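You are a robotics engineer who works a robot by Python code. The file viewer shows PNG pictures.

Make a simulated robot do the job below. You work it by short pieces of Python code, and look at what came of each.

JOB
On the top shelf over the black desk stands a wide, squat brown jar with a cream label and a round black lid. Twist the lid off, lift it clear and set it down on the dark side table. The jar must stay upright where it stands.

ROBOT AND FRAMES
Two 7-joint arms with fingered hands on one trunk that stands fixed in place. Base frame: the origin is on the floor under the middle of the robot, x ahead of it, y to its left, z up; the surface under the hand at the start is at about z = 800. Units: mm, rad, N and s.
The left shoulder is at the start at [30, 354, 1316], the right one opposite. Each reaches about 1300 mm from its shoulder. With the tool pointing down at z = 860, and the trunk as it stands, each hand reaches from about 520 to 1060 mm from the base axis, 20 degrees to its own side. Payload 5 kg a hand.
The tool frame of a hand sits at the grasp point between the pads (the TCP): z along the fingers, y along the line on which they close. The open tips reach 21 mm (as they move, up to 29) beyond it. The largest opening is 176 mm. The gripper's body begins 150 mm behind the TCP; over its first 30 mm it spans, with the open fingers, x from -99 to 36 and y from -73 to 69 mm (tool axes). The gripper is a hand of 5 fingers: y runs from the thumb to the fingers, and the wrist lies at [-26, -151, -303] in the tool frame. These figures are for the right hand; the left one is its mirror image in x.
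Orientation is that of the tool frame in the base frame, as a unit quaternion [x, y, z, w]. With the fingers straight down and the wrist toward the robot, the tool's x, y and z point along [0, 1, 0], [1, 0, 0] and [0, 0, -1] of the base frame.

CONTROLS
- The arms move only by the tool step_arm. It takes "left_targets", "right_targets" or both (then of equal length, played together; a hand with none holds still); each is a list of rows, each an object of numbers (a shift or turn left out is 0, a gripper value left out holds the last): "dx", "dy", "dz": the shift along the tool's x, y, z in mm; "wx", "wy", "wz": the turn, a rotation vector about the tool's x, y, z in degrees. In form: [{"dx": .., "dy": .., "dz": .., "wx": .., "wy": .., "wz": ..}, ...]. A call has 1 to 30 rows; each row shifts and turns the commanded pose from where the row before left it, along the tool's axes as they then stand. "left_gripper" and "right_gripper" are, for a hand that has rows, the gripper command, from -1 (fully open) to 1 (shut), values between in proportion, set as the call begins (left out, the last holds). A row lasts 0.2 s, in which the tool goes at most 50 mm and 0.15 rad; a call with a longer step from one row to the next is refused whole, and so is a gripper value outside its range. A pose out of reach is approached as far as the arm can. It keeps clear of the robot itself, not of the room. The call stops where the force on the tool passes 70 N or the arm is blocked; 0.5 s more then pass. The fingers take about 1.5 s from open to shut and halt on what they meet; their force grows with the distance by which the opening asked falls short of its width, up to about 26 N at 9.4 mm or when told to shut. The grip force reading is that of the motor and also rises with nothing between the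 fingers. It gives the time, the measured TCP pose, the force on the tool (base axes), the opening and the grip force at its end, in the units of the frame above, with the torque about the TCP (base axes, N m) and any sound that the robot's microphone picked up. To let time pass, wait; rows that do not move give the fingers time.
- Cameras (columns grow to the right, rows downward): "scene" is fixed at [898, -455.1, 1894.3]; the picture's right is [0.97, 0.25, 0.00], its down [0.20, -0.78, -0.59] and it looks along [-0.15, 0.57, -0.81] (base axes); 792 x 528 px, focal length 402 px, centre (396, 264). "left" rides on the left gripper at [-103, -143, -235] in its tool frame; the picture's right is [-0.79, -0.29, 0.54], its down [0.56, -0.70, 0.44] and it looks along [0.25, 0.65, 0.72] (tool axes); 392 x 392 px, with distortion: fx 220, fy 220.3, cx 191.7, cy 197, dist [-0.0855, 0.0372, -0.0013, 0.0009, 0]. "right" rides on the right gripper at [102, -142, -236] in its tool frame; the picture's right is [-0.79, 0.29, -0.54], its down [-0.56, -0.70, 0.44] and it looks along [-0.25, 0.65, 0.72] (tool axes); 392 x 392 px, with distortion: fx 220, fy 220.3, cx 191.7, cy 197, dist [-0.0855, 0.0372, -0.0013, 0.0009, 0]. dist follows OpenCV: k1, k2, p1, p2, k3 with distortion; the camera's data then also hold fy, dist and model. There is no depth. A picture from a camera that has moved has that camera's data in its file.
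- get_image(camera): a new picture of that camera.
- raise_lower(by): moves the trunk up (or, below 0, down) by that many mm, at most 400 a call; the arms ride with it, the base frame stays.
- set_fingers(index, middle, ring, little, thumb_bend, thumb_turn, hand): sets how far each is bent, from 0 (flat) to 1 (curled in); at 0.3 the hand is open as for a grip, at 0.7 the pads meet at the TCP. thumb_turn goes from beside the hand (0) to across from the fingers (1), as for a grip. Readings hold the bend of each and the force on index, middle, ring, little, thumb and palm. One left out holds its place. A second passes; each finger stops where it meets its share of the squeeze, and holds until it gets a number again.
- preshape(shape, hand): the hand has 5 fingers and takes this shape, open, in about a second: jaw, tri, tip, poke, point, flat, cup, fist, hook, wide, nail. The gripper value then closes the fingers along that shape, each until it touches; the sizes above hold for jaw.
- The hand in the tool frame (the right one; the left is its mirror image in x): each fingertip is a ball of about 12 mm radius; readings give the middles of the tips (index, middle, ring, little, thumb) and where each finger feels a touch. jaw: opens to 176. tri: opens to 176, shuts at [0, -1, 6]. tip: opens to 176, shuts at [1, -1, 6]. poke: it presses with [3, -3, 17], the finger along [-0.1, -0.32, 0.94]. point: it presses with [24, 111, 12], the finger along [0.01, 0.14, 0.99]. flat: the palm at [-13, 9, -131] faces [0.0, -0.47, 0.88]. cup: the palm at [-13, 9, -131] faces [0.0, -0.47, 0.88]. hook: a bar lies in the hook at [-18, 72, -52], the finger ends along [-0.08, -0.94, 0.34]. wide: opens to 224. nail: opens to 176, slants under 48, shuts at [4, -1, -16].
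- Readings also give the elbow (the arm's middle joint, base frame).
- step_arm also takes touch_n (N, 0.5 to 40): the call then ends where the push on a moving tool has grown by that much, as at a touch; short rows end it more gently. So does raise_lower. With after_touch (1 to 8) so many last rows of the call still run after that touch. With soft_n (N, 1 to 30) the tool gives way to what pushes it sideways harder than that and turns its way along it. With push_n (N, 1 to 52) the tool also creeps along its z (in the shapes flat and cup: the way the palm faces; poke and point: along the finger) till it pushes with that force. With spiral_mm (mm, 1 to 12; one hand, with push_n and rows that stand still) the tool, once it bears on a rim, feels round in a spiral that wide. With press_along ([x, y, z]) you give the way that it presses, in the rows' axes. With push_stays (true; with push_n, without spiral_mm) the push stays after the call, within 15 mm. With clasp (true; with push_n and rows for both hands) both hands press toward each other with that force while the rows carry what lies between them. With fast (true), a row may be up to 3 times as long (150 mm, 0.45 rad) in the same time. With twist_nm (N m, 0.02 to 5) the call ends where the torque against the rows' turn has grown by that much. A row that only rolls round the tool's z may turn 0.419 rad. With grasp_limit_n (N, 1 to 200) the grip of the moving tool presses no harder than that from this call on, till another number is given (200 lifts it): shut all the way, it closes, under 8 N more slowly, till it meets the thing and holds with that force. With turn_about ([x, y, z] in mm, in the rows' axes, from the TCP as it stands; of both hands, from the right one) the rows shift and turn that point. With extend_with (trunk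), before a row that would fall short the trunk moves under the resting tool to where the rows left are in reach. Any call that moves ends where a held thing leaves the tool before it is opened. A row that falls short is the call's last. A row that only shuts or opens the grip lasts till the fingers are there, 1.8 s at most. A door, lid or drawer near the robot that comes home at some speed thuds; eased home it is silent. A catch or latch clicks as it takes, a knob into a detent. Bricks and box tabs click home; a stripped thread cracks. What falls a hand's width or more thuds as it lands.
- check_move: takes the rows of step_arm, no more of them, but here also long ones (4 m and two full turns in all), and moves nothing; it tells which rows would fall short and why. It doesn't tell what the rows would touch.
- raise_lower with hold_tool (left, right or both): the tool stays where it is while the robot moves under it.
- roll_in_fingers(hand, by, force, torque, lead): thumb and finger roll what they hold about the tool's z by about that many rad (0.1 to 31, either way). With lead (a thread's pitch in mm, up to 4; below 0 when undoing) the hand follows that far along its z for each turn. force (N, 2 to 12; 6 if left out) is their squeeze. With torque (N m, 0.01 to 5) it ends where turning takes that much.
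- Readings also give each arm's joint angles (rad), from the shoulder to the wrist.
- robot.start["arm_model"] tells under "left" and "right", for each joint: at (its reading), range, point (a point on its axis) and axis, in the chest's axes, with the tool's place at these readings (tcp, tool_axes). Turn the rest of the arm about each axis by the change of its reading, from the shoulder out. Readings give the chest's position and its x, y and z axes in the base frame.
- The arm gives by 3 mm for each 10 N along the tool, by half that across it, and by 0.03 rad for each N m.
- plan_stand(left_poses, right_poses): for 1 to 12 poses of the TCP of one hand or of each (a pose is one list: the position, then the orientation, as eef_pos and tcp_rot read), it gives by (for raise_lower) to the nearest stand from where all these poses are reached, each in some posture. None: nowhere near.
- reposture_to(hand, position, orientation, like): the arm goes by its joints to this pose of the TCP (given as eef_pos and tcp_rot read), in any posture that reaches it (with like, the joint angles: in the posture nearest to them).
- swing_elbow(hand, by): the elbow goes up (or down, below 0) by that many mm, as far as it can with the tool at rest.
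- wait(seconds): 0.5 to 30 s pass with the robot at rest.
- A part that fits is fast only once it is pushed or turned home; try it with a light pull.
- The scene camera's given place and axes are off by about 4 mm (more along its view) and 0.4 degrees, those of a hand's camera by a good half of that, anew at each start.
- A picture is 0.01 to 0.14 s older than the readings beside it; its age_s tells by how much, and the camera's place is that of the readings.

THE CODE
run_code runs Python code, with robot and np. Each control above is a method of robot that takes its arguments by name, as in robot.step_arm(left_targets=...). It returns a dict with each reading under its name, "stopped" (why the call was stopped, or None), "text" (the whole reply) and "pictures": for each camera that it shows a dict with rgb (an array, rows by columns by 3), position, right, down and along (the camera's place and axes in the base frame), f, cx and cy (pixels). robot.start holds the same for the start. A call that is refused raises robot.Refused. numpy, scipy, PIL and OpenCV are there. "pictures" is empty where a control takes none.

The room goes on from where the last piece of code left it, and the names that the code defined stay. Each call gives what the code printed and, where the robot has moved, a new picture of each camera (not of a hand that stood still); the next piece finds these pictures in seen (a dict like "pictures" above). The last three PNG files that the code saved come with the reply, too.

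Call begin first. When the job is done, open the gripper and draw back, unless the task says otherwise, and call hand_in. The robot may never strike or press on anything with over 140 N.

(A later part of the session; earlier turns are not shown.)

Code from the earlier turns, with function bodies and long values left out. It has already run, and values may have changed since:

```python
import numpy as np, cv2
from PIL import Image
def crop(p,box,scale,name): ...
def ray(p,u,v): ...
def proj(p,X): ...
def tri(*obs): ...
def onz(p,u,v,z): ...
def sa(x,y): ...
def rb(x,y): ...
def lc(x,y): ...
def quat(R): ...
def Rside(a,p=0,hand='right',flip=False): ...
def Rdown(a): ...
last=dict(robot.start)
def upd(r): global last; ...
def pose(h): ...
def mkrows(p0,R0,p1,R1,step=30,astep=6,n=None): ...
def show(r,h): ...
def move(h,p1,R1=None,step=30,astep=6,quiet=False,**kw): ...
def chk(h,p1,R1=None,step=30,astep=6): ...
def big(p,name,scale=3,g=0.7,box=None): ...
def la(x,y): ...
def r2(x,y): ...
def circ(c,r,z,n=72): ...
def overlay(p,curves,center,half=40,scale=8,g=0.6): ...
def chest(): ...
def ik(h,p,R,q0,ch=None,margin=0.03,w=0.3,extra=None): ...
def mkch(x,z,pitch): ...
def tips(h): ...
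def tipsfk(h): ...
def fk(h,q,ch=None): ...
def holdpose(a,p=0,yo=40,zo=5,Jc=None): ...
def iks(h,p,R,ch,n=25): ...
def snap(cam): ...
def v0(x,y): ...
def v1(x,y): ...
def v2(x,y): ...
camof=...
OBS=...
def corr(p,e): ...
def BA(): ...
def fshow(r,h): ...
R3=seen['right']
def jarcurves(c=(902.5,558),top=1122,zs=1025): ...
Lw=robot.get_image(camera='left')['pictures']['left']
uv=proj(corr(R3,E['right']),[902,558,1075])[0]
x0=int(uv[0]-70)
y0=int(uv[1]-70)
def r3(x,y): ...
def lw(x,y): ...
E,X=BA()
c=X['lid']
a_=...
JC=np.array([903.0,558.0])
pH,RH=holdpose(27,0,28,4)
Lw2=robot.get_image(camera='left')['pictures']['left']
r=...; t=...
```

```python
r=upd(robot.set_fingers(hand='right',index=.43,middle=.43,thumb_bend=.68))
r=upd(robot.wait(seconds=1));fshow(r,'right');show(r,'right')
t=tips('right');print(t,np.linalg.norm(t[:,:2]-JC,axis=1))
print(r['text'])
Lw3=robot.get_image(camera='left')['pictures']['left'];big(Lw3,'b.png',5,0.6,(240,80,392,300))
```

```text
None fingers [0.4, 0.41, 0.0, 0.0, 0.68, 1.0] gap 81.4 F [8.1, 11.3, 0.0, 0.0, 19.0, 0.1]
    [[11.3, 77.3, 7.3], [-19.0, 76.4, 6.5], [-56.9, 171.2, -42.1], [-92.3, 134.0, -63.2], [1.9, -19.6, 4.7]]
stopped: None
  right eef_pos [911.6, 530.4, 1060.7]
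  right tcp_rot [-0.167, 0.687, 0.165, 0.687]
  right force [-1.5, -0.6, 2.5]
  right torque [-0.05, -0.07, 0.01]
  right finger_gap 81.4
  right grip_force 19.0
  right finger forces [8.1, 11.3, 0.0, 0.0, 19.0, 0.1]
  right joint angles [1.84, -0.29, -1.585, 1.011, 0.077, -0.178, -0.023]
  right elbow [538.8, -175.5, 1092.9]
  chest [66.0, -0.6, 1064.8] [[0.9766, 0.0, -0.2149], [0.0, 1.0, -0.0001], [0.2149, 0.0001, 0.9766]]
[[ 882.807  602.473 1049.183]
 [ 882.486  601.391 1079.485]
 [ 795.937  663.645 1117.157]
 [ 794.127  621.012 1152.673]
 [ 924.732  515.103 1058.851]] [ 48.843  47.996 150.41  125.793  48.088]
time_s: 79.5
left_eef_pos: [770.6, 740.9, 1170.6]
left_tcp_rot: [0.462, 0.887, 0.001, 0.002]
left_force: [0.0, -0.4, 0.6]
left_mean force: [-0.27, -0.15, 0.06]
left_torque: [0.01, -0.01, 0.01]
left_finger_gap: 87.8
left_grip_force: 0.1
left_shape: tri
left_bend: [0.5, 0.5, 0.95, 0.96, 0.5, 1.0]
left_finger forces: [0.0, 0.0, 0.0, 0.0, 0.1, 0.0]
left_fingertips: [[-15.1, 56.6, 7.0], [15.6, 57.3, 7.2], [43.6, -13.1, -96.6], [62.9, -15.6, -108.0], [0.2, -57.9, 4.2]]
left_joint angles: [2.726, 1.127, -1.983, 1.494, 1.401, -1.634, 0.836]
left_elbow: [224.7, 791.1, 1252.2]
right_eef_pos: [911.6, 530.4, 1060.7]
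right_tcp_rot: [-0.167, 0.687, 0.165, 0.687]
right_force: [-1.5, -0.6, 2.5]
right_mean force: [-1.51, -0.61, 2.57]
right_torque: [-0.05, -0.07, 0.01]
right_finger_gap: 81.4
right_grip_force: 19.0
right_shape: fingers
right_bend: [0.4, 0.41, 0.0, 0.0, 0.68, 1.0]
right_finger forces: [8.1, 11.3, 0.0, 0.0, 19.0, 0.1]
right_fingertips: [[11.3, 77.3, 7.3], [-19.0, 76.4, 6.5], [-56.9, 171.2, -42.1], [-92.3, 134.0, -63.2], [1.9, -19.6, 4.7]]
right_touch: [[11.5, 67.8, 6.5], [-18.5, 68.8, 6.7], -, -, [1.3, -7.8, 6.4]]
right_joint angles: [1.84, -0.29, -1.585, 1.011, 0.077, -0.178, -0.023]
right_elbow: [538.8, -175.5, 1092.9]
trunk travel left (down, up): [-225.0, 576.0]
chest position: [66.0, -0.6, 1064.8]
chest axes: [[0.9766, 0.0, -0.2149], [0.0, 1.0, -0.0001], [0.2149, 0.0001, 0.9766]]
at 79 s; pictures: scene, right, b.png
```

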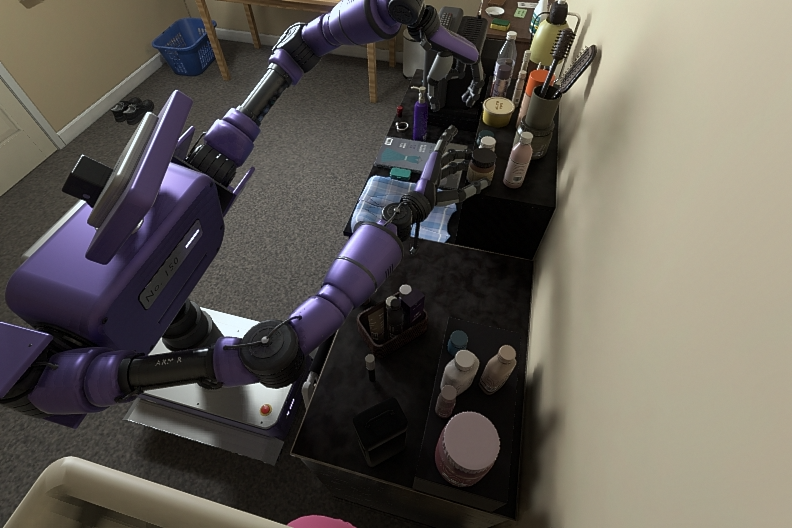

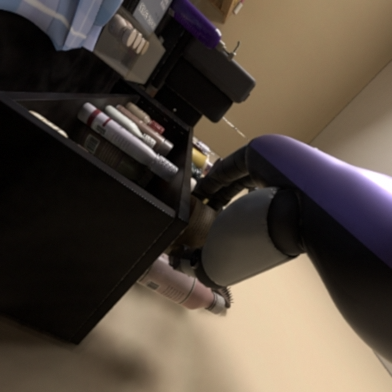

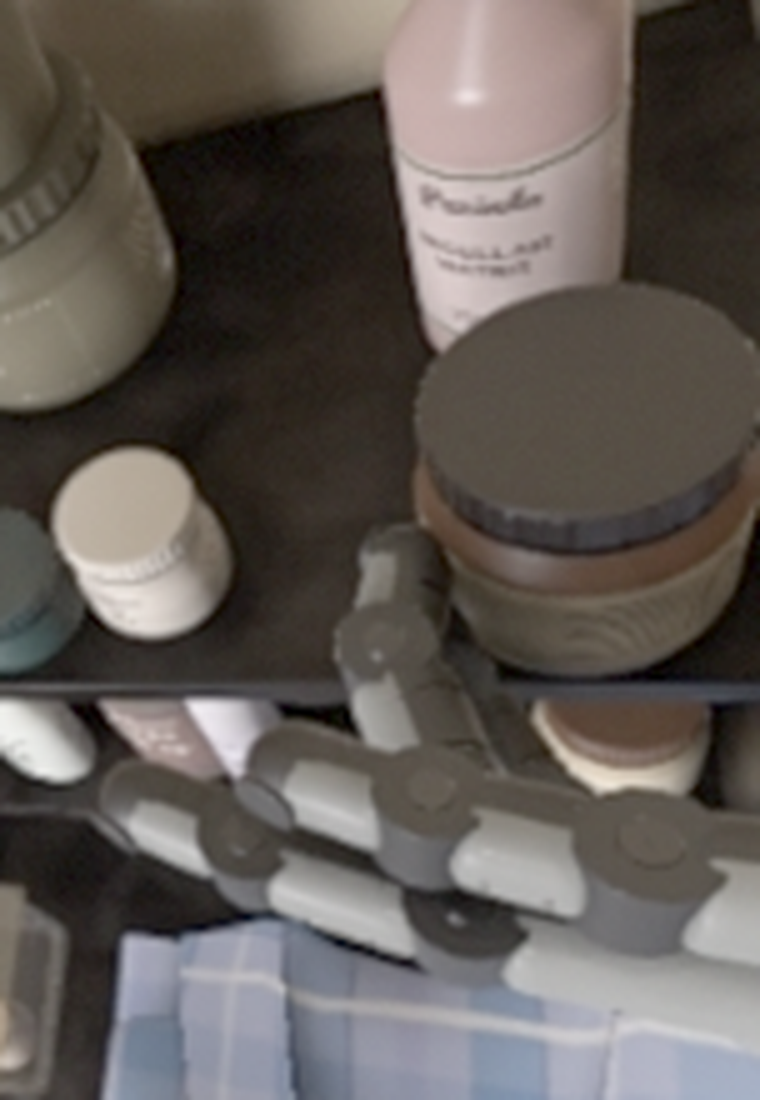

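```python
r=upd(robot.set_fingers(hand='right',index=.47,middle=.47,thumb_bend=.72))
r=upd(robot.wait(seconds=0.5));fshow(r,'right');print(r['right_touch'],r['right_force'],r['right_eef_pos'])
def jar_from_right():
    p,R=pose('right');t=last['right_touch']
    c=(np.array(t[0])+np.array(t[1]))/4+np.array(t[4])/2
    return p+R@c
print(jar_from_right())
r=move('left',[770,740,1220],None,quiet=True,left_gripper=-0.08)
r=move('left',[903.5,560,1215],Rdown(55),step=20)
r=upd(robot.wait(seconds=0.5))
r=move('left',[903.5,560,1165],Rdown(55),step=10,touch_n=4)
fshow(r,'left');show(r,'right')
```

```text
None fingers [0.41, 0.41, 0.0, 0.0, 0.69, 1.0] gap 81.0 F [9.6, 9.5, 0.0, 0.0, 20.2, 0.0]
    [[9.8, 75.6, 7.2], [-19.8, 75.1, 8.2], [-56.9, 171.2, -42.1], [-92.3, 134.0, -63.2], [1.5, -19.8, 7.0]]
[[11.0, 66.3, 7.1], [-20.0, 66.0, 5.6], None, None, [1.9, -9.0, 6.7]] [0.5, -1.2, 3.7] [913.4, 530.0, 1060.7]
[ 906.117  558.397 1061.876]
stopped: None
  left eef_pos [906.4, 560.4, 1214.5]
  left tcp_rot [0.3, 0.954, 0.0, -0.005]
  left force [-0.7, 0.1, -0.1]
  left torque [0.0, -0.09, 0.01]
  left finger_gap 93.4
  left grip_force 0.1
  left finger forces [0.1, 0.1, 0.0, 0.0, 0.0, 0.1]
  left joint angles [2.527, 0.62, -1.913, 1.11, 1.401, -1.787, 1.239]
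  left elbow [389.8, 614.4, 1344.9]
  chest [65.0, -0.5, 1066.0] [[0.9767, 0.0, -0.2145], [0.0, 1.0, -0.0002], [0.2145, 0.0002, 0.9767]]
stopped: None
  left eef_pos [902.2, 559.3, 1166.3]
  left tcp_rot [0.3, 0.954, 0.001, 0.0]
  left force [0.0, -0.2, -0.1]
  left torque [0.0, -0.04, 0.01]
  left finger_gap 93.4
  left grip_force 0.0
  left finger forces [0.0, 0.0, 0.0, 0.1, 0.0, 0.1]
  left joint angles [2.499, 0.686, -1.92, 1.244, 1.388, -1.758, 1.333]
  left elbow [381.9, 639.7, 1327.7]
  chest [65.3, 0.2, 1066.9] [[0.977, 0.0, -0.2132], [0.0, 1.0, 0.0], [0.2132, 0.0, 0.977]]
None tri [0.48, 0.49, 0.95, 0.96, 0.49, 1.0] gap 93.4 F [0.0, 0.0, 0.0, 0.1, 0.0, 0.1]
    [[-15.0, 60.1, 7.4], [15.1, 59.9, 6.7], [43.6, -13.1, -96.6], [62.9, -15.6, -108.0], [0.3, -60.1, 5.2]]
stopped: None
  right eef_pos [912.5, 529.9, 1061.6]
  right tcp_rot [-0.168, 0.687, 0.165, 0.687]
  right force [0.9, -0.2, 3.5]
  right torque [-0.05, -0.04, 0.0]
  right finger_gap 81.0
  right grip_force 20.2
  right finger forces [10.0, 10.0, 0.1, 0.1, 20.0, 0.1]
  right joint angles [1.836, -0.291, -1.587, 1.005, 0.077, -0.176, -0.023]
  right elbow [539.6, -171.8, 1094.3]
  chest [65.3, 0.2, 1066.9] [[0.977, 0.0, -0.2132], [0.0, 1.0, 0.0], [0.2132, 0.0, 0.977]]
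at 87 s; pictures: scene, left
```

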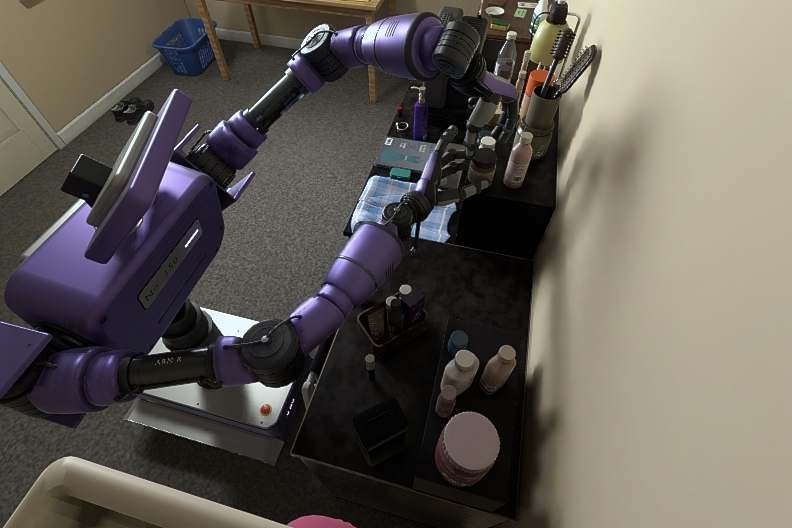

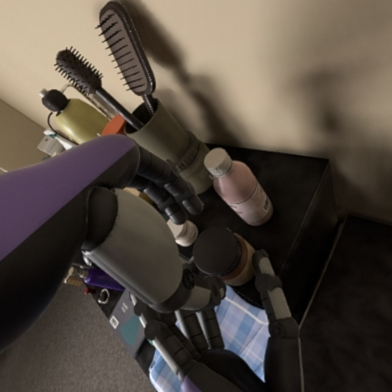

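```python
Lp=seen['left']
c=(904.5,559)
a_=overlay(corr(Lp,E['left']),[circ(c,36.5,1123),circ(c,36.5,1106),tips('left'),tips('right')],[904,559,1123],55,9,0.5)
b_=overlay(corr(Lp,E['left']),[],[904,559,1123],55,9,0.5)
Image.fromarray(np.hstack([a_,b_])).save('a.png')
big(seen['scene'],'b.png',6,0.6,(400,60,570,230))
```

```text
at 87 s; pictures: a.png, b.png
```

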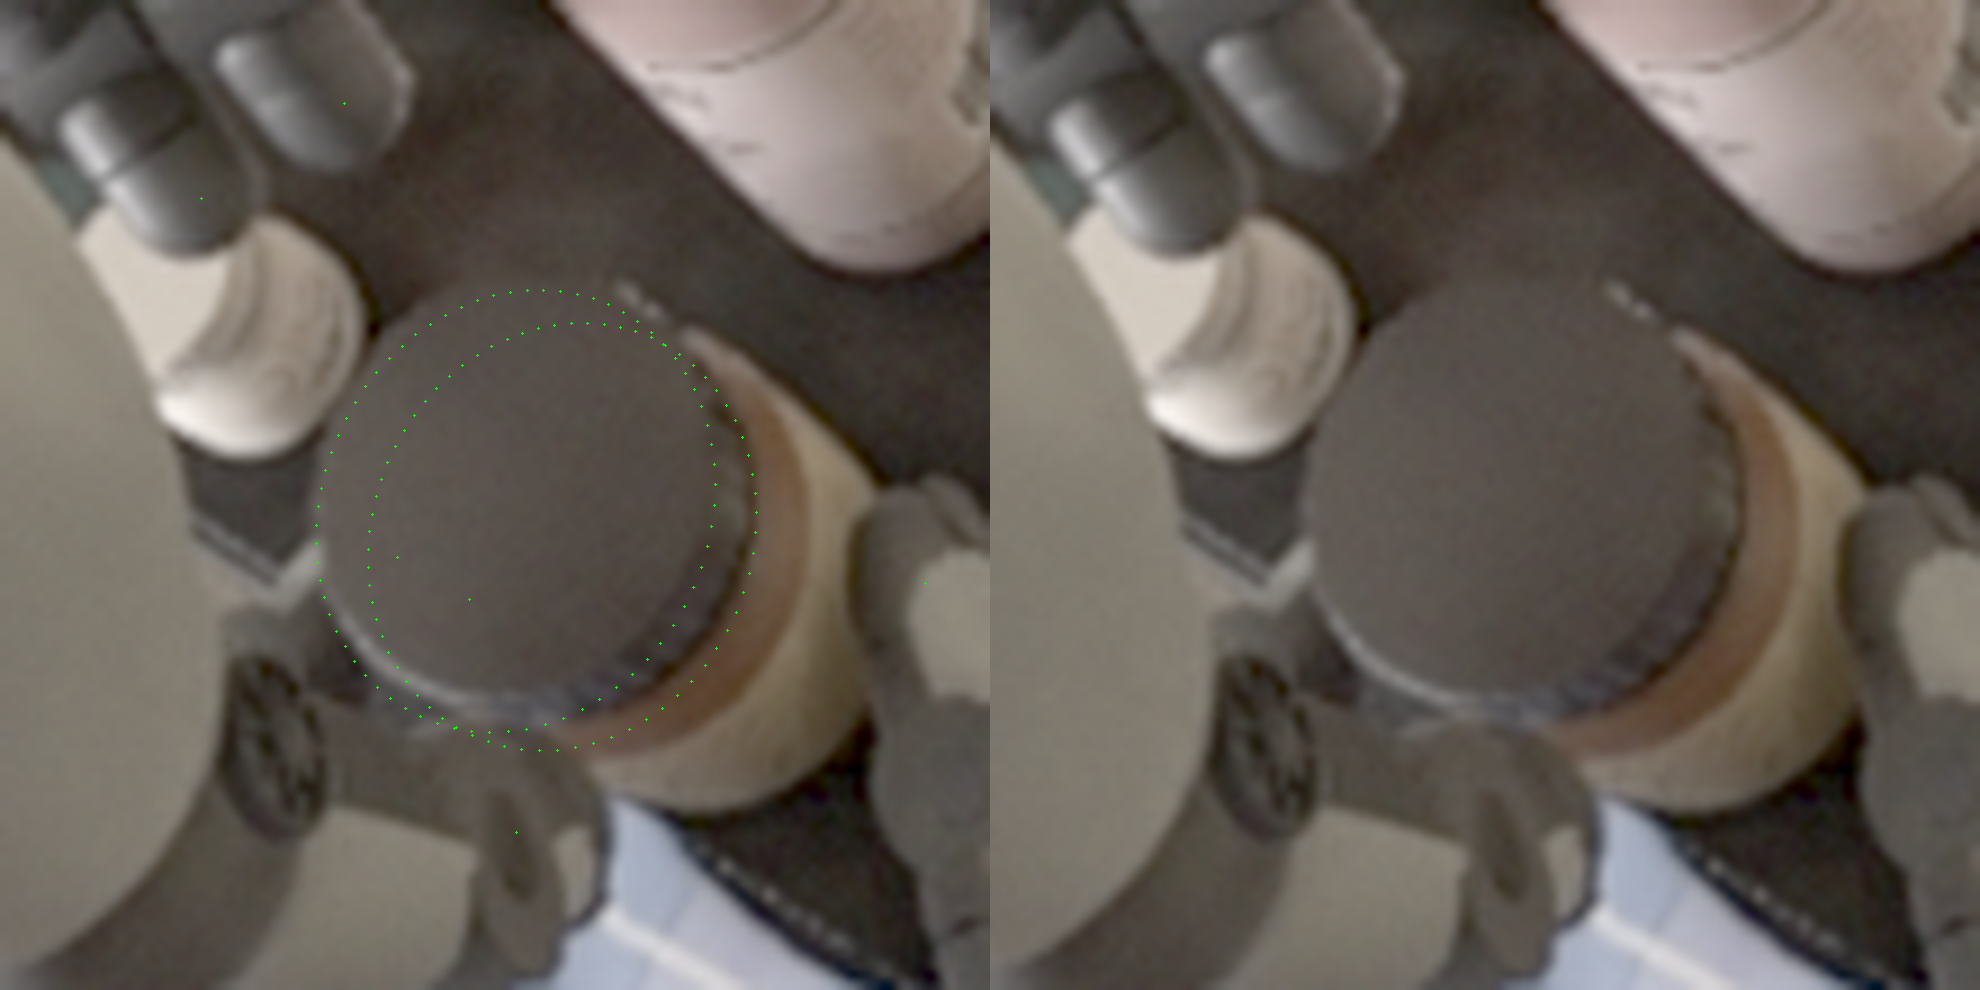

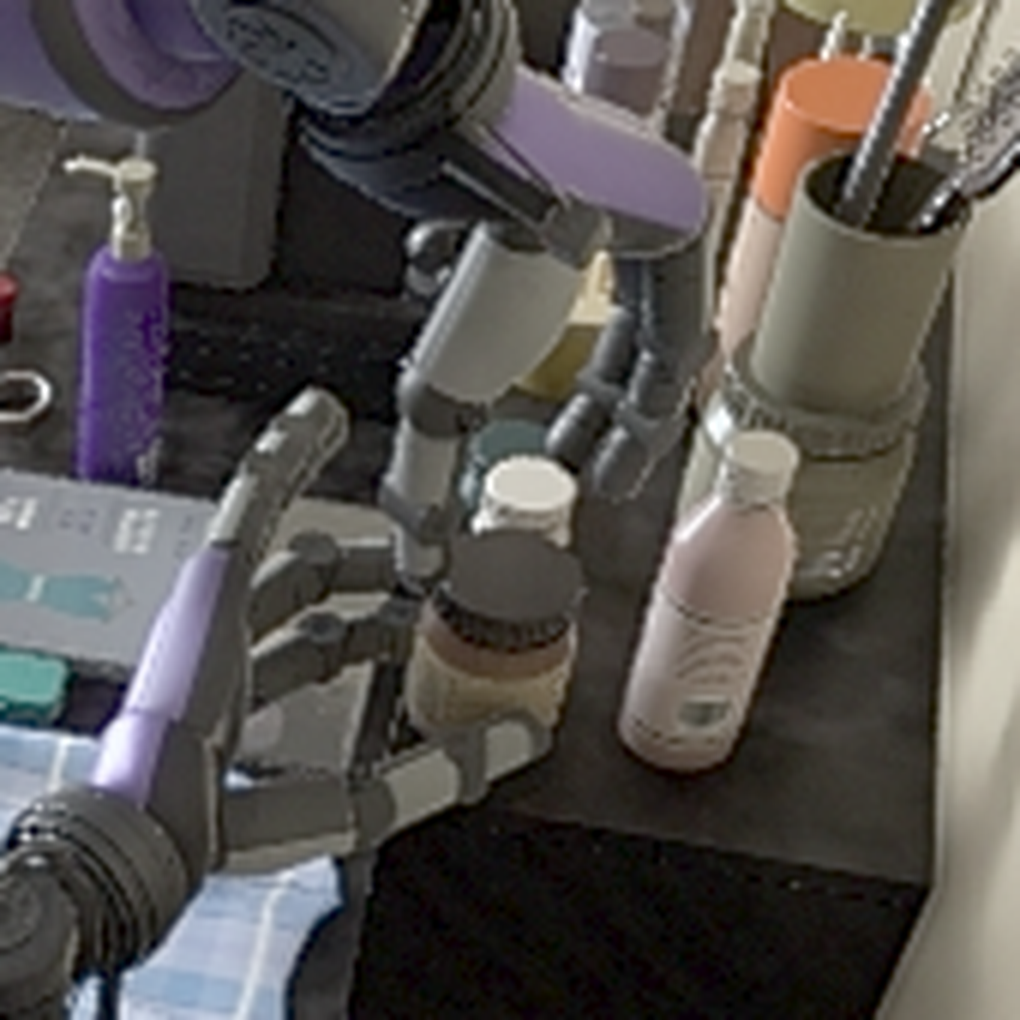

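```python
LC=np.array([906.7,559.3])
r=move('left',[LC[0],LC[1],1145],Rdown(55),step=7,touch_n=3,quiet=True);print(r['stopped'],r['left_eef_pos'])
if not r['stopped']:
    r=move('left',[LC[0],LC[1],1121.5],Rdown(55),step=4,touch_n=3,quiet=True);print(r['stopped'],r['left_eef_pos'])
r=upd(robot.wait(seconds=0.5));show(r,'left');print(tips('left'));print(r['right_force'],r['right_finger forces'])
Lp=robot.get_image(camera='left')['pictures']['left'];Sp=robot.get_image(camera='scene')['pictures']['scene']
big(Lp,'a.png',6,0.5,(140,140,310,320));big(Sp,'b.png',6,0.6,(400,60,570,230))
```

```text
None [907.4, 560.4, 1144.8]
None [905.8, 557.6, 1120.8]
stopped: None
  left eef_pos [905.8, 557.4, 1121.2]
  left tcp_rot [0.3, 0.954, 0.0, 0.0]
  left force [-0.4, -0.6, -0.2]
  left torque [-0.02, 0.0, 0.0]
  left finger_gap 93.4
  left grip_force 0.0
  left finger forces [0.0, 0.1, 0.0, 0.0, 0.0, 0.0]
  left joint angles [2.464, 0.719, -1.93, 1.316, 1.372, -1.724, 1.389]
  left elbow [382.1, 658.0, 1309.5]
  chest [65.3, 0.3, 1066.5] [[0.9769, 0.0, -0.2135], [0.0, 1.0, -0.0001], [0.2135, 0.0001, 0.9769]]
[[ 952.498  598.098 1113.8  ]
 [ 927.7    615.161 1114.5  ]
 [ 862.55   571.611 1217.8  ]
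 [ 845.292  580.607 1229.2  ]
 [ 871.157  508.288 1116.   ]]
[0.3, 0.3, 3.5] [10.0, 10.0, 0.2, 0.1, 20.0, 0.1]
at 91 s; pictures: scene, left, a.png, b.png
```

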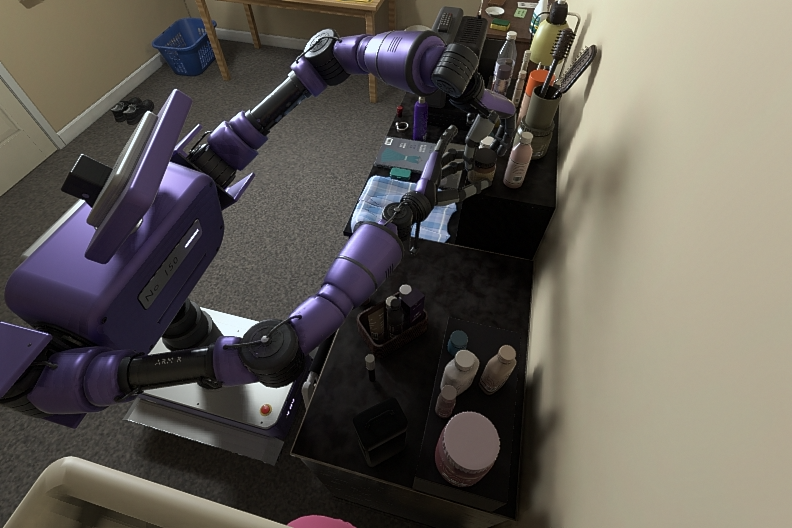

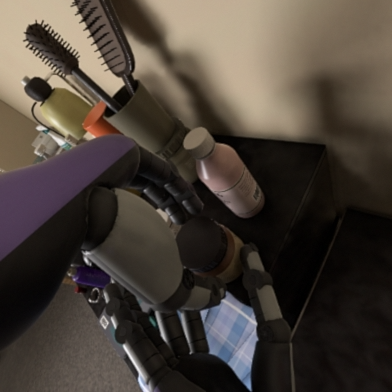

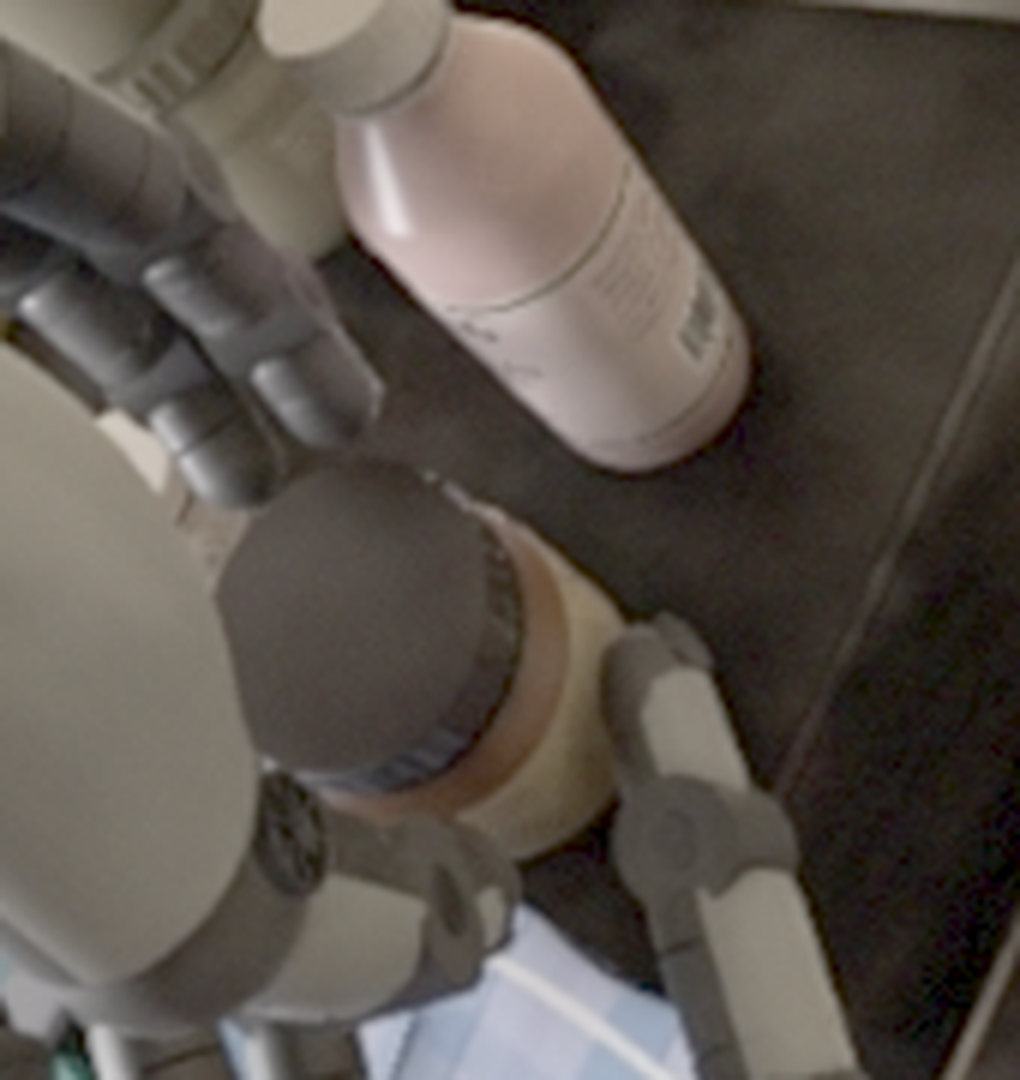

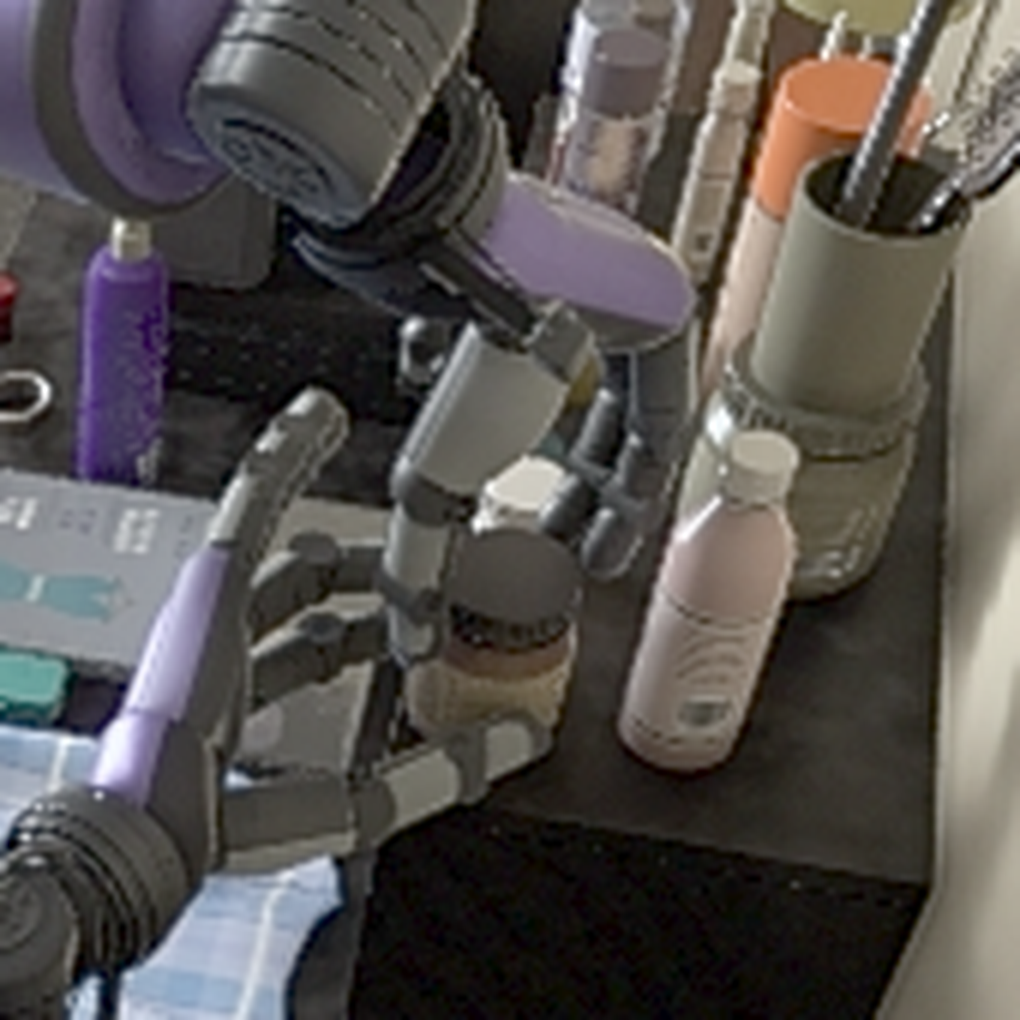

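```python
r=upd(robot.step_arm(left_targets=[{'dx':0.3,'dy':2.0}]))
r=upd(robot.step_arm(left_targets=[{}],left_gripper=1))
r=upd(robot.wait(seconds=0.6))
def both(r):
    print('stopped',r['stopped'])
    for h in ['left','right']:
        p,R=pose(h)
        print(h,r[h+'_eef_pos'],'yaw %.1f'%np.degrees(np.arctan2(R[1,1],R[0,1])),'F',r.get(h+'_mean force',r[h+'_force']),'T',r[h+'_torque'],'gap',r[h+'_finger_gap'],'ff',r[h+'_finger forces'])
        print('    touch',r.get(h+'_touch'))
both(r);print(r['left_fingertips']);print(r['text'][-600:])
```

```text
stopped None
left [908.0, 561.3, 1120.8] yaw 55.2 F [-0.16, -0.15, 0.18] T [0.03, 0.02, 0.04] gap 60.0 ff [13.0, 12.6, 0.0, 0.1, 25.9, 0.0]
    touch [[-12.3, 34.6, 6.4], [10.6, 34.8, 6.5], None, None, [-0.4, -36.2, 4.9]]
right [912.6, 530.0, 1061.5] yaw 117.2 F [-0.04, 0.31, 2.92] T [-0.07, -0.01, -0.02] gap 81.0 ff [10.0, 10.2, 0.0, 0.1, 19.9, 0.0]
    touch [[9.2, 65.8, 6.1], [-19.5, 66.3, 6.6], None, None, [1.8, -9.4, 6.6]]
[[-14.8, 42.1, 6.9], [14.2, 42.3, 6.4], [43.2, -9.8, -114.1], [65.3, -9.9, -123.4], [-0.2, -45.9, 4.7]]
.4
right_shape: fingers
right_bend: [0.41, 0.41, 0.0, 0.0, 0.69, 1.0]
right_finger forces: [10.0, 10.2, 0.0, 0.1, 19.9, 0.0]
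right_fingertips: [[10.5, 76.0, 7.2], [-19.8, 75.1, 8.2], [-56.9, 171.2, -42.1], [-92.3, 134.0, -63.2], [3.6, -19.3, 6.8]]
right_touch: [[9.2, 65.8, 6.1], [-19.5, 66.3, 6.6], -, -, [1.8, -9.4, 6.6]]
right_joint angles: [1.838, -0.291, -1.588, 1.005, 0.079, -0.176, -0.023]
right_elbow: [539.6, -171.8, 1094.3]
trunk travel left (down, up): [-225.0, 576.0]
chest position: [65.3, 0.3, 1066.5]
chest axes: [[0.9769, 0.0, -0.2135], [0.0, 1.0, -0.0001], [0.2135, 0.0001, 0.9769]]
at 94 s; pictures: scene, left
```

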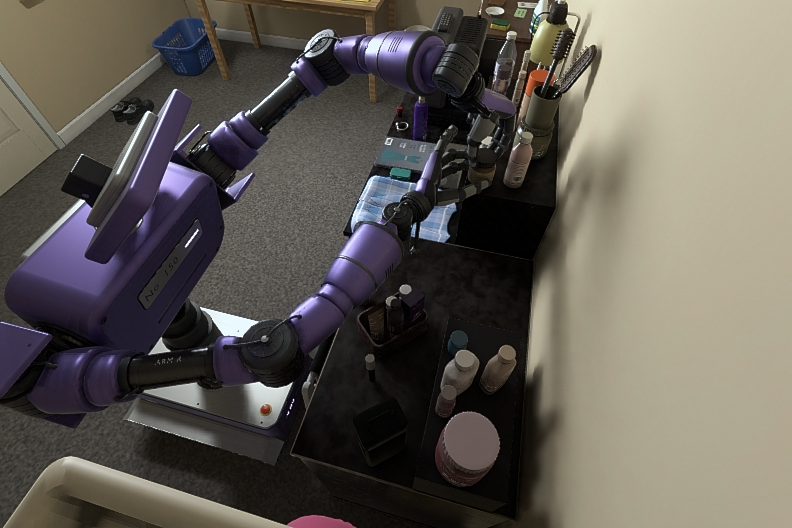

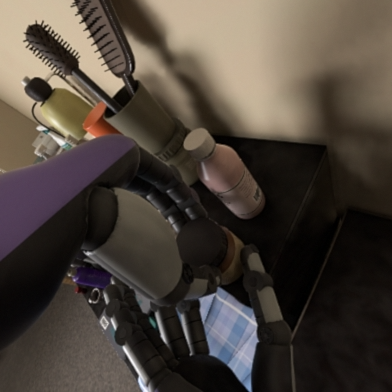

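```python
Sref=seen['scene']
for i in range(4):
    r=upd(robot.step_arm(left_targets=[{'wz':-2.5},{'wz':-2.5}],twist_nm=2.0))
    both(r)
    if r['stopped']:break
    if 'sound' in r['text']: print([l for l in r['text'].split('\n') if 'sound' in l])
```

```text
stopped None
left [907.6, 561.7, 1121.0] yaw 59.4 F [1.5, -1.1, -1.0] T [0.02, -0.06, -0.39] gap 59.1 ff [12.8, 12.6, 0.0, 0.0, 25.7, 0.0]
    touch [[-12.1, 33.0, 7.4], [10.8, 34.1, 6.0], None, None, [2.5, -36.4, 3.8]]
right [912.3, 531.4, 1061.3] yaw 117.6 F [-1.4, 0.1, 1.8] T [-0.12, -0.04, 0.36] gap 81.0 ff [9.4, 10.2, 0.0, 0.0, 19.0, 0.0]
    touch [[9.4, 66.7, 7.5], [-20.0, 66.2, 6.6], None, None, [2.5, -8.5, 6.0]]
stopped None
left [908.0, 561.3, 1120.9] yaw 63.9 F [0.5, -1.3, -1.2] T [-0.01, -0.04, -0.59] gap 59.1 ff [13.3, 11.6, 0.0, 0.1, 26.6, 0.0]
    touch [[-12.6, 32.4, 6.6], [11.4, 33.8, 6.6], None, None, [4.3, -36.9, 3.8]]
right [912.3, 531.0, 1061.4] yaw 118.1 F [-2.0, 2.7, 2.3] T [-0.12, -0.14, 0.68] gap 81.3 ff [9.2, 10.6, 0.0, 0.0, 17.9, 0.1]
    touch [[9.5, 66.0, 6.8], [-20.2, 66.1, 5.6], None, None, [2.1, -9.3, 7.4]]
stopped None
left [907.8, 561.1, 1121.0] yaw 68.9 F [1.5, -0.1, 0.6] T [0.13, -0.03, -0.6] gap 59.1 ff [14.4, 11.6, 0.0, 0.0, 26.1, 0.1]
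    touch [[-12.1, 33.4, 6.6], [10.3, 32.7, 7.9], None, None, [1.8, -36.6, 4.6]]
right [912.1, 531.8, 1061.1] yaw 118.1 F [-1.7, 1.0, 2.1] T [-0.07, -0.08, 0.75] gap 81.3 ff [9.4, 10.7, 0.0, 0.0, 18.0, 0.1]
    touch [[10.5, 65.5, 8.3], [-19.9, 66.0, 6.3], None, None, [2.8, -8.9, 6.3]]
stopped None
left [907.6, 560.8, 1121.8] yaw 74.5 F [-0.1, -1.1, -0.8] T [-0.06, 0.01, -0.39] gap 60.1 ff [15.0, 10.6, 0.1, 0.0, 26.9, 0.0]
    touch [[-12.4, 33.9, 7.3], [11.2, 32.5, 6.3], None, None, [-2.4, -36.7, 4.9]]
right [913.2, 531.6, 1060.6] yaw 117.7 F [-0.3, 1.0, 2.0] T [-0.08, -0.05, 0.28] gap 81.0 ff [9.6, 10.4, 0.1, 0.1, 18.9, 0.0]
    touch [[10.1, 66.3, 7.3], [-18.8, 66.4, 5.0], None, None, [3.3, -9.3, 7.3]]
at 97 s; pictures: scene, left
```

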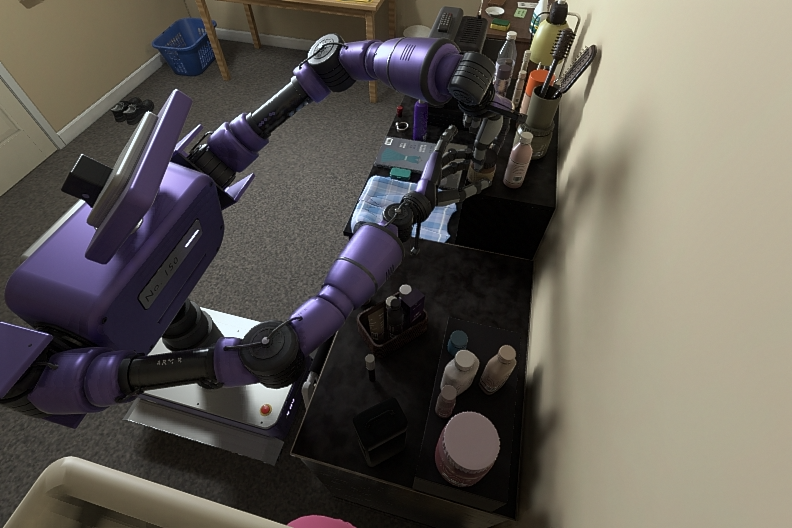

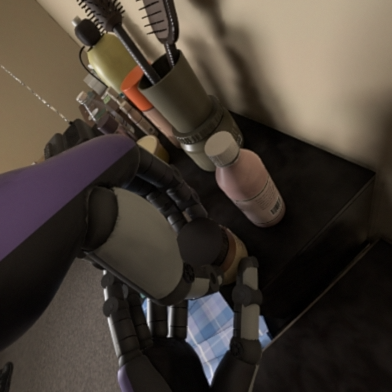

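```python
def yaw(h='left'):
    p,R=pose(h);return np.degrees(np.arctan2(R[1,1],R[0,1]))
def brief(r):
    print(r['stopped'],'L',r['left_eef_pos'],'yaw %.1f'%yaw(),'F',r['left_force'],'Tz',r['left_torque'][2],'gap',r['left_finger_gap'],'| R',r['right_eef_pos'],'F',r['right_force'],'Tz',r['right_torque'][2],r['right_finger forces'],[l for l in r['text'].split('\n') if 'sound' in l])
for i in range(3):
    r=upd(robot.step_arm(left_targets=[{'wz':-3.4,'dz':-0.03}]*3,twist_nm=1.5))
    brief(r)
    if r['stopped']:break
print(r['left_joint angles'],r['left_elbow'])
```

```text
None L [907.2, 560.9, 1121.8] yaw 85.2 F [-0.4, -1.8, -0.6] Tz -0.04 gap 60.1 | R [913.3, 531.6, 1060.1] F [-0.6, 1.2, 2.6] Tz 0.04 [9.8, 10.9, 0.0, 0.1, 19.4, 0.0] []
None L [908.7, 559.6, 1122.1] yaw 95.6 F [-0.6, 0.1, 1.0] Tz -0.02 gap 60.0 | R [913.2, 531.2, 1060.1] F [-0.7, 0.7, 3.3] Tz 0.06 [9.5, 10.4, 0.0, 0.1, 19.8, 0.0] []
None L [908.5, 559.8, 1122.0] yaw 105.4 F [0.1, -1.4, 0.7] Tz -0.04 gap 60.0 | R [912.0, 530.9, 1061.2] F [0.4, 0.0, 2.3] Tz 0.05 [9.4, 10.3, 0.0, 0.1, 20.0, 0.0] []
[2.428, 0.367, -2.238, 0.796, 1.656, -2.023, 1.93] [461.0, 504.8, 1335.4]
at 100 s; pictures: scene, left
```

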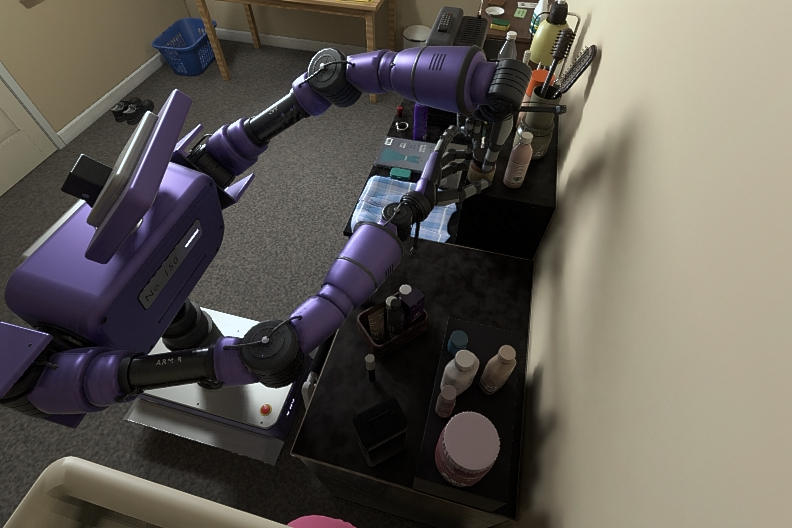

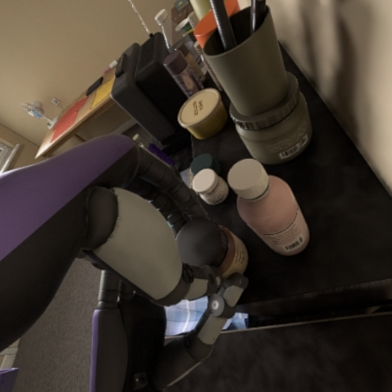

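```python
total=50.
def lid_from_left():
    p,R=pose('left');t=last['left_touch']
    a,b,c=[np.array(t[i][:2]) for i in (0,1,4)]
    ft=np.array(last['left_fingertips']);a,b,c=ft[0,:2],ft[1,:2],ft[4,:2]
    A=2*np.array([b-a,c-a]);y=np.array([b@b-a@a,c@c-a@a]);o=np.linalg.solve(A,y)
    return p+R@np.array([o[0],o[1],0]),np.linalg.norm(a-o)
print(lid_from_left())
LC=np.array([907.3,560.2]);ZG=1121.5
def stroke(z,a0=55,a1=100):
    global total
    r=upd(robot.step_arm(left_targets=[{}],left_gripper=0.05))
    assert r['left_finger_gap']>74,r['left_finger_gap']
    r=move('left',[LC[0],LC[1],z],Rdown(a0),astep=7,quiet=True)
    if r['stopped']: brief(r);return False
    r=upd(robot.step_arm(left_targets=[{}],left_gripper=1,grasp_limit_n=15))
    r=upd(robot.wait(seconds=0.5));brief(r)
    y0=yaw()
    n=9
    r=upd(robot.step_arm(left_targets=[{'wz':-(a1-y0)/n,'dz':-0.05}]*n,twist_nm=0.6));brief(r)
    total+=yaw()-y0
    print('  total',round(total),lid_from_left(),r['left_finger forces'])
    return not r['stopped']
for k in range(3):
    if not stroke(ZG+total/360*3):break
```

```text
(array([ 908.555,  558.559, 1122.003]), np.float64(45.79441166232083))
None L [906.4, 560.3, 1121.2] yaw 55.1 F [0.8, 0.2, -0.6] Tz 0.03 gap 64.4 | R [912.7, 530.9, 1060.8] F [-0.3, 0.4, 2.6] Tz 0.03 [10.0, 9.8, 0.0, 0.0, 19.6, 0.0] []
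None L [907.0, 560.5, 1123.1] yaw 100.1 F [-0.5, -2.0, 0.5] Tz -0.06 gap 62.5 | R [913.0, 531.3, 1060.6] F [0.4, 0.3, 3.1] Tz -0.03 [9.8, 10.4, 0.0, 0.0, 19.7, 0.0] []
  total 95 (array([ 910.649,  559.126, 1123.1  ]), np.float64(46.710148887889346)) [7.2, 5.5, 0.0, 0.0, 14.2, 0.0]
None L [906.0, 560.4, 1121.3] yaw 55.2 F [-1.2, 0.7, 0.8] Tz -0.02 gap 61.7 | R [912.8, 530.7, 1060.8] F [0.4, -0.4, 1.3] Tz -0.01 [10.0, 9.6, 0.0, 0.0, 20.0, 0.0] []
None L [907.7, 559.9, 1121.1] yaw 100.0 F [-1.8, 0.7, -1.0] Tz -0.03 gap 61.7 | R [912.8, 530.9, 1061.2] F [1.3, -0.5, 3.0] Tz 0.09 [9.9, 9.9, 0.0, 0.0, 20.0, 0.0] []
  total 140 (array([ 911.567,  559.623, 1121.109]), np.float64(45.74594981052425)) [7.5, 6.7, 0.0, 0.0, 14.0, 0.0]
None L [907.2, 560.0, 1122.0] yaw 54.7 F [0.8, -1.5, 0.0] Tz -0.04 gap 64.2 | R [913.1, 532.6, 1061.1] F [-1.2, 0.4, 2.1] Tz 0.01 [10.0, 9.9, 0.1, 0.1, 19.6, 0.1] []
None L [907.3, 561.1, 1121.9] yaw 100.0 F [-0.8, -3.5, 0.9] Tz -0.04 gap 62.4 | R [912.8, 530.8, 1062.6] F [1.1, 2.4, 3.2] Tz -0.03 [10.1, 10.6, 0.0, 0.0, 19.3, 0.0] []
  total 185 (array([ 909.528,  559.938, 1121.885]), np.float64(46.171690552010325)) [6.6, 5.4, 0.0, 0.1, 15.0, 0.1]
at 125 s; pictures: scene, left
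```

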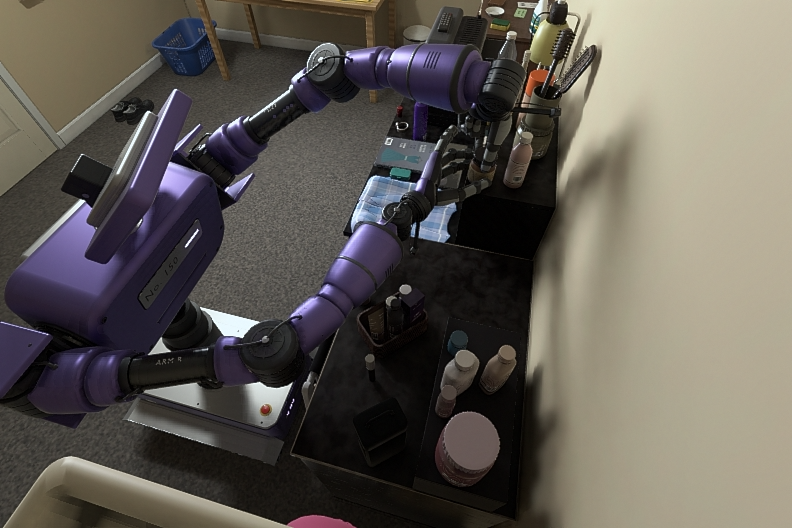

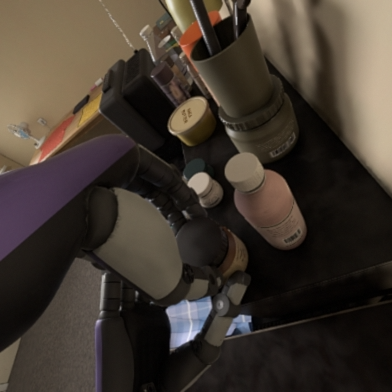

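```python
ok=True
for k in range(3):
    ok=stroke(ZG+total/360*3)
    if not ok:break
def regrip(a=62):
    r=upd(robot.step_arm(left_targets=[{}],left_gripper=0.05))
    r=move('left',[LC[0],LC[1],ZG+total/360*3],Rdown(a),astep=7,quiet=True)
    r=upd(robot.step_arm(left_targets=[{}],left_gripper=1,grasp_limit_n=15))
    r=upd(robot.wait(seconds=0.7));both(r)
def pull(n=5):
    r=upd(robot.step_arm(left_targets=[{'dz':-0.8}]*n,touch_n=3.5));brief(r)
    r=upd(robot.wait(seconds=0.7));both(r);return r
if ok:
    regrip();r=pull()
```

```text
None L [907.3, 559.8, 1123.7] yaw 55.1 F [0.1, -1.0, 0.4] Tz 0.04 gap 62.3 | R [912.4, 530.8, 1061.1] F [-0.2, -0.4, 2.4] Tz -0.02 [10.3, 10.0, 0.0, 0.0, 19.6, 0.1] []
None L [907.9, 559.8, 1123.0] yaw 99.6 F [0.3, 0.0, -0.9] Tz -0.07 gap 62.5 | R [912.8, 530.7, 1060.8] F [0.4, 0.7, 3.0] Tz 0.07 [9.9, 10.4, 0.0, 0.1, 19.8, 0.1] []
  total 230 (array([ 907.845,  557.648, 1122.986]), np.float64(46.588149012183486)) [7.4, 6.2, 0.0, 0.0, 14.4, 0.1]
None L [907.4, 561.1, 1122.0] yaw 55.1 F [1.0, -0.4, 0.2] Tz 0.01 gap 61.2 | R [912.2, 530.8, 1061.1] F [-0.9, -0.7, 2.1] Tz 0.04 [10.2, 9.8, 0.0, 0.0, 19.9, 0.0] []
None L [906.7, 561.1, 1123.9] yaw 100.0 F [-2.2, -0.9, 0.1] Tz 0.02 gap 60.7 | R [912.6, 530.9, 1061.0] F [1.3, 0.3, 2.2] Tz -0.04 [10.3, 9.9, 0.1, 0.0, 19.6, 0.1] []
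  total 275 (array([ 912.534,  560.057, 1123.895]), np.float64(46.30954666441304)) [7.5, 5.8, 0.0, 0.0, 14.8, 0.0]
None L [908.1, 561.3, 1123.6] yaw 55.2 F [-0.2, -0.2, 0.7] Tz 0.03 gap 61.5 | R [912.3, 530.7, 1061.1] F [-0.2, 0.0, 0.6] Tz 0.0 [10.2, 9.7, 0.0, 0.0, 19.9, 0.1] []
None L [909.0, 560.0, 1122.8] yaw 100.0 F [-0.7, -0.5, 0.8] Tz 0.0 gap 61.3 | R [912.6, 530.7, 1061.2] F [0.3, 0.5, 2.1] Tz 0.04 [10.5, 9.6, 0.0, 0.0, 19.6, 0.1] []
  total 319 (array([ 913.11 ,  557.99 , 1122.803]), np.float64(46.172986427844016)) [6.9, 7.1, 0.1, 0.0, 14.0, 0.0]
stopped None
left [905.4, 561.1, 1126.5] yaw 62.0 F [0.11, 0.03, 0.0] T [0.0, 0.02, 0.01] gap 61.0 ff [8.5, 5.7, 0.1, 0.0, 14.9, 0.1]
    touch [[-12.5, 34.0, 7.4], [9.1, 32.2, 6.9], None, None, [-0.2, -36.9, 4.1]]
right [912.3, 530.7, 1061.0] yaw 116.9 F [-0.15, -0.37, 1.83] T [-0.06, -0.08, 0.0] gap 81.0 ff [10.3, 9.6, 0.0, 0.1, 19.9, 0.0]
    touch [[10.7, 66.0, 7.1], [-19.6, 66.7, 6.3], None, None, [3.1, -9.6, 7.3]]
None L [905.6, 560.4, 1130.0] yaw 62.0 F [-0.2, 0.1, -0.2] Tz 0.01 gap 61.0 | R [912.3, 530.7, 1061.0] F [0.1, -0.1, 1.8] Tz 0.03 [10.3, 9.8, 0.0, 0.0, 19.8, 0.1] []
stopped None
left [905.7, 560.4, 1129.7] yaw 62.0 F [-0.1, -0.19, -0.06] T [-0.03, 0.0, -0.03] gap 61.0 ff [8.5, 5.7, 0.1, 0.0, 14.8, 0.0]
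    touch [[-13.5, 33.9, 7.1], [10.5, 32.3, 6.5], None, None, [0.0, -36.5, 5.0]]
right [912.3, 530.7, 1061.0] yaw 116.9 F [-0.25, -0.19, 1.77] T [-0.03, -0.08, 0.01] gap 81.0 ff [10.2, 9.7, 0.1, 0.0, 19.9, 0.0]
    touch [[11.1, 66.7, 7.0], [-19.8, 66.2, 5.9], None, None, [3.0, -8.0, 6.5]]
at 156 s; pictures: scene, left
```

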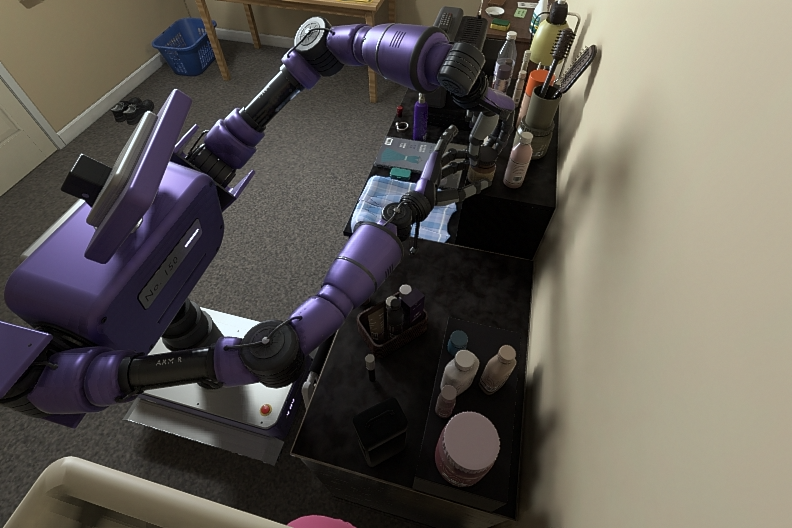

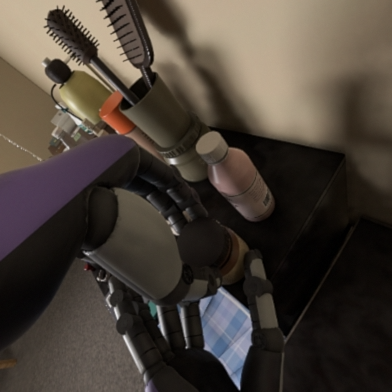

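```python
r=upd(robot.step_arm(left_targets=[{'dz':-1.5}]*8,touch_n=3.5));brief(r)
if not r['stopped'] and abs(r['left_force'][2])<2.5:
    r=upd(robot.step_arm(left_targets=[{'dz':-4}]*10,touch_n=3.5));brief(r)
r=upd(robot.wait(seconds=0.6));both(r)
Lp=robot.get_image(camera='left')['pictures']['left'];Sp=robot.get_image(camera='scene')['pictures']['scene']
big(Lp,'a.png',6,0.5,(140,140,310,320));big(Sp,'b.png',6,0.6,(400,60,570,230))
```

```text
None L [906.8, 561.9, 1141.5] yaw 62.0 F [0.8, 0.3, -0.6] Tz -0.03 gap 60.9 | R [912.3, 530.7, 1061.0] F [-0.2, 0.3, 2.4] Tz 0.0 [10.2, 9.7, 0.0, 0.1, 19.9, 0.1] []
None L [905.8, 560.7, 1181.6] yaw 62.0 F [0.1, -1.1, 0.0] Tz -0.04 gap 61.2 | R [912.4, 530.7, 1061.1] F [-0.1, -0.4, 1.7] Tz 0.02 [10.3, 9.6, 0.0, 0.1, 19.8, 0.0] []
stopped None
left [906.0, 560.9, 1182.0] yaw 62.0 F [0.01, -0.04, -0.07] T [0.0, 0.01, 0.01] gap 61.2 ff [8.9, 6.4, 0.1, 0.1, 15.0, 0.1]
    touch [[-12.2, 34.0, 7.1], [9.7, 31.9, 6.8], None, None, [0.1, -36.8, 5.1]]
right [912.4, 530.7, 1061.0] yaw 116.9 F [-0.46, -0.25, 1.76] T [-0.05, -0.06, 0.01] gap 81.0 ff [10.2, 9.6, 0.0, 0.0, 19.9, 0.1]
    touch [[11.1, 65.2, 7.2], [-20.0, 66.1, 5.8], None, None, [2.6, -8.7, 7.3]]
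at 161 s; pictures: scene, left, a.png, b.png
```

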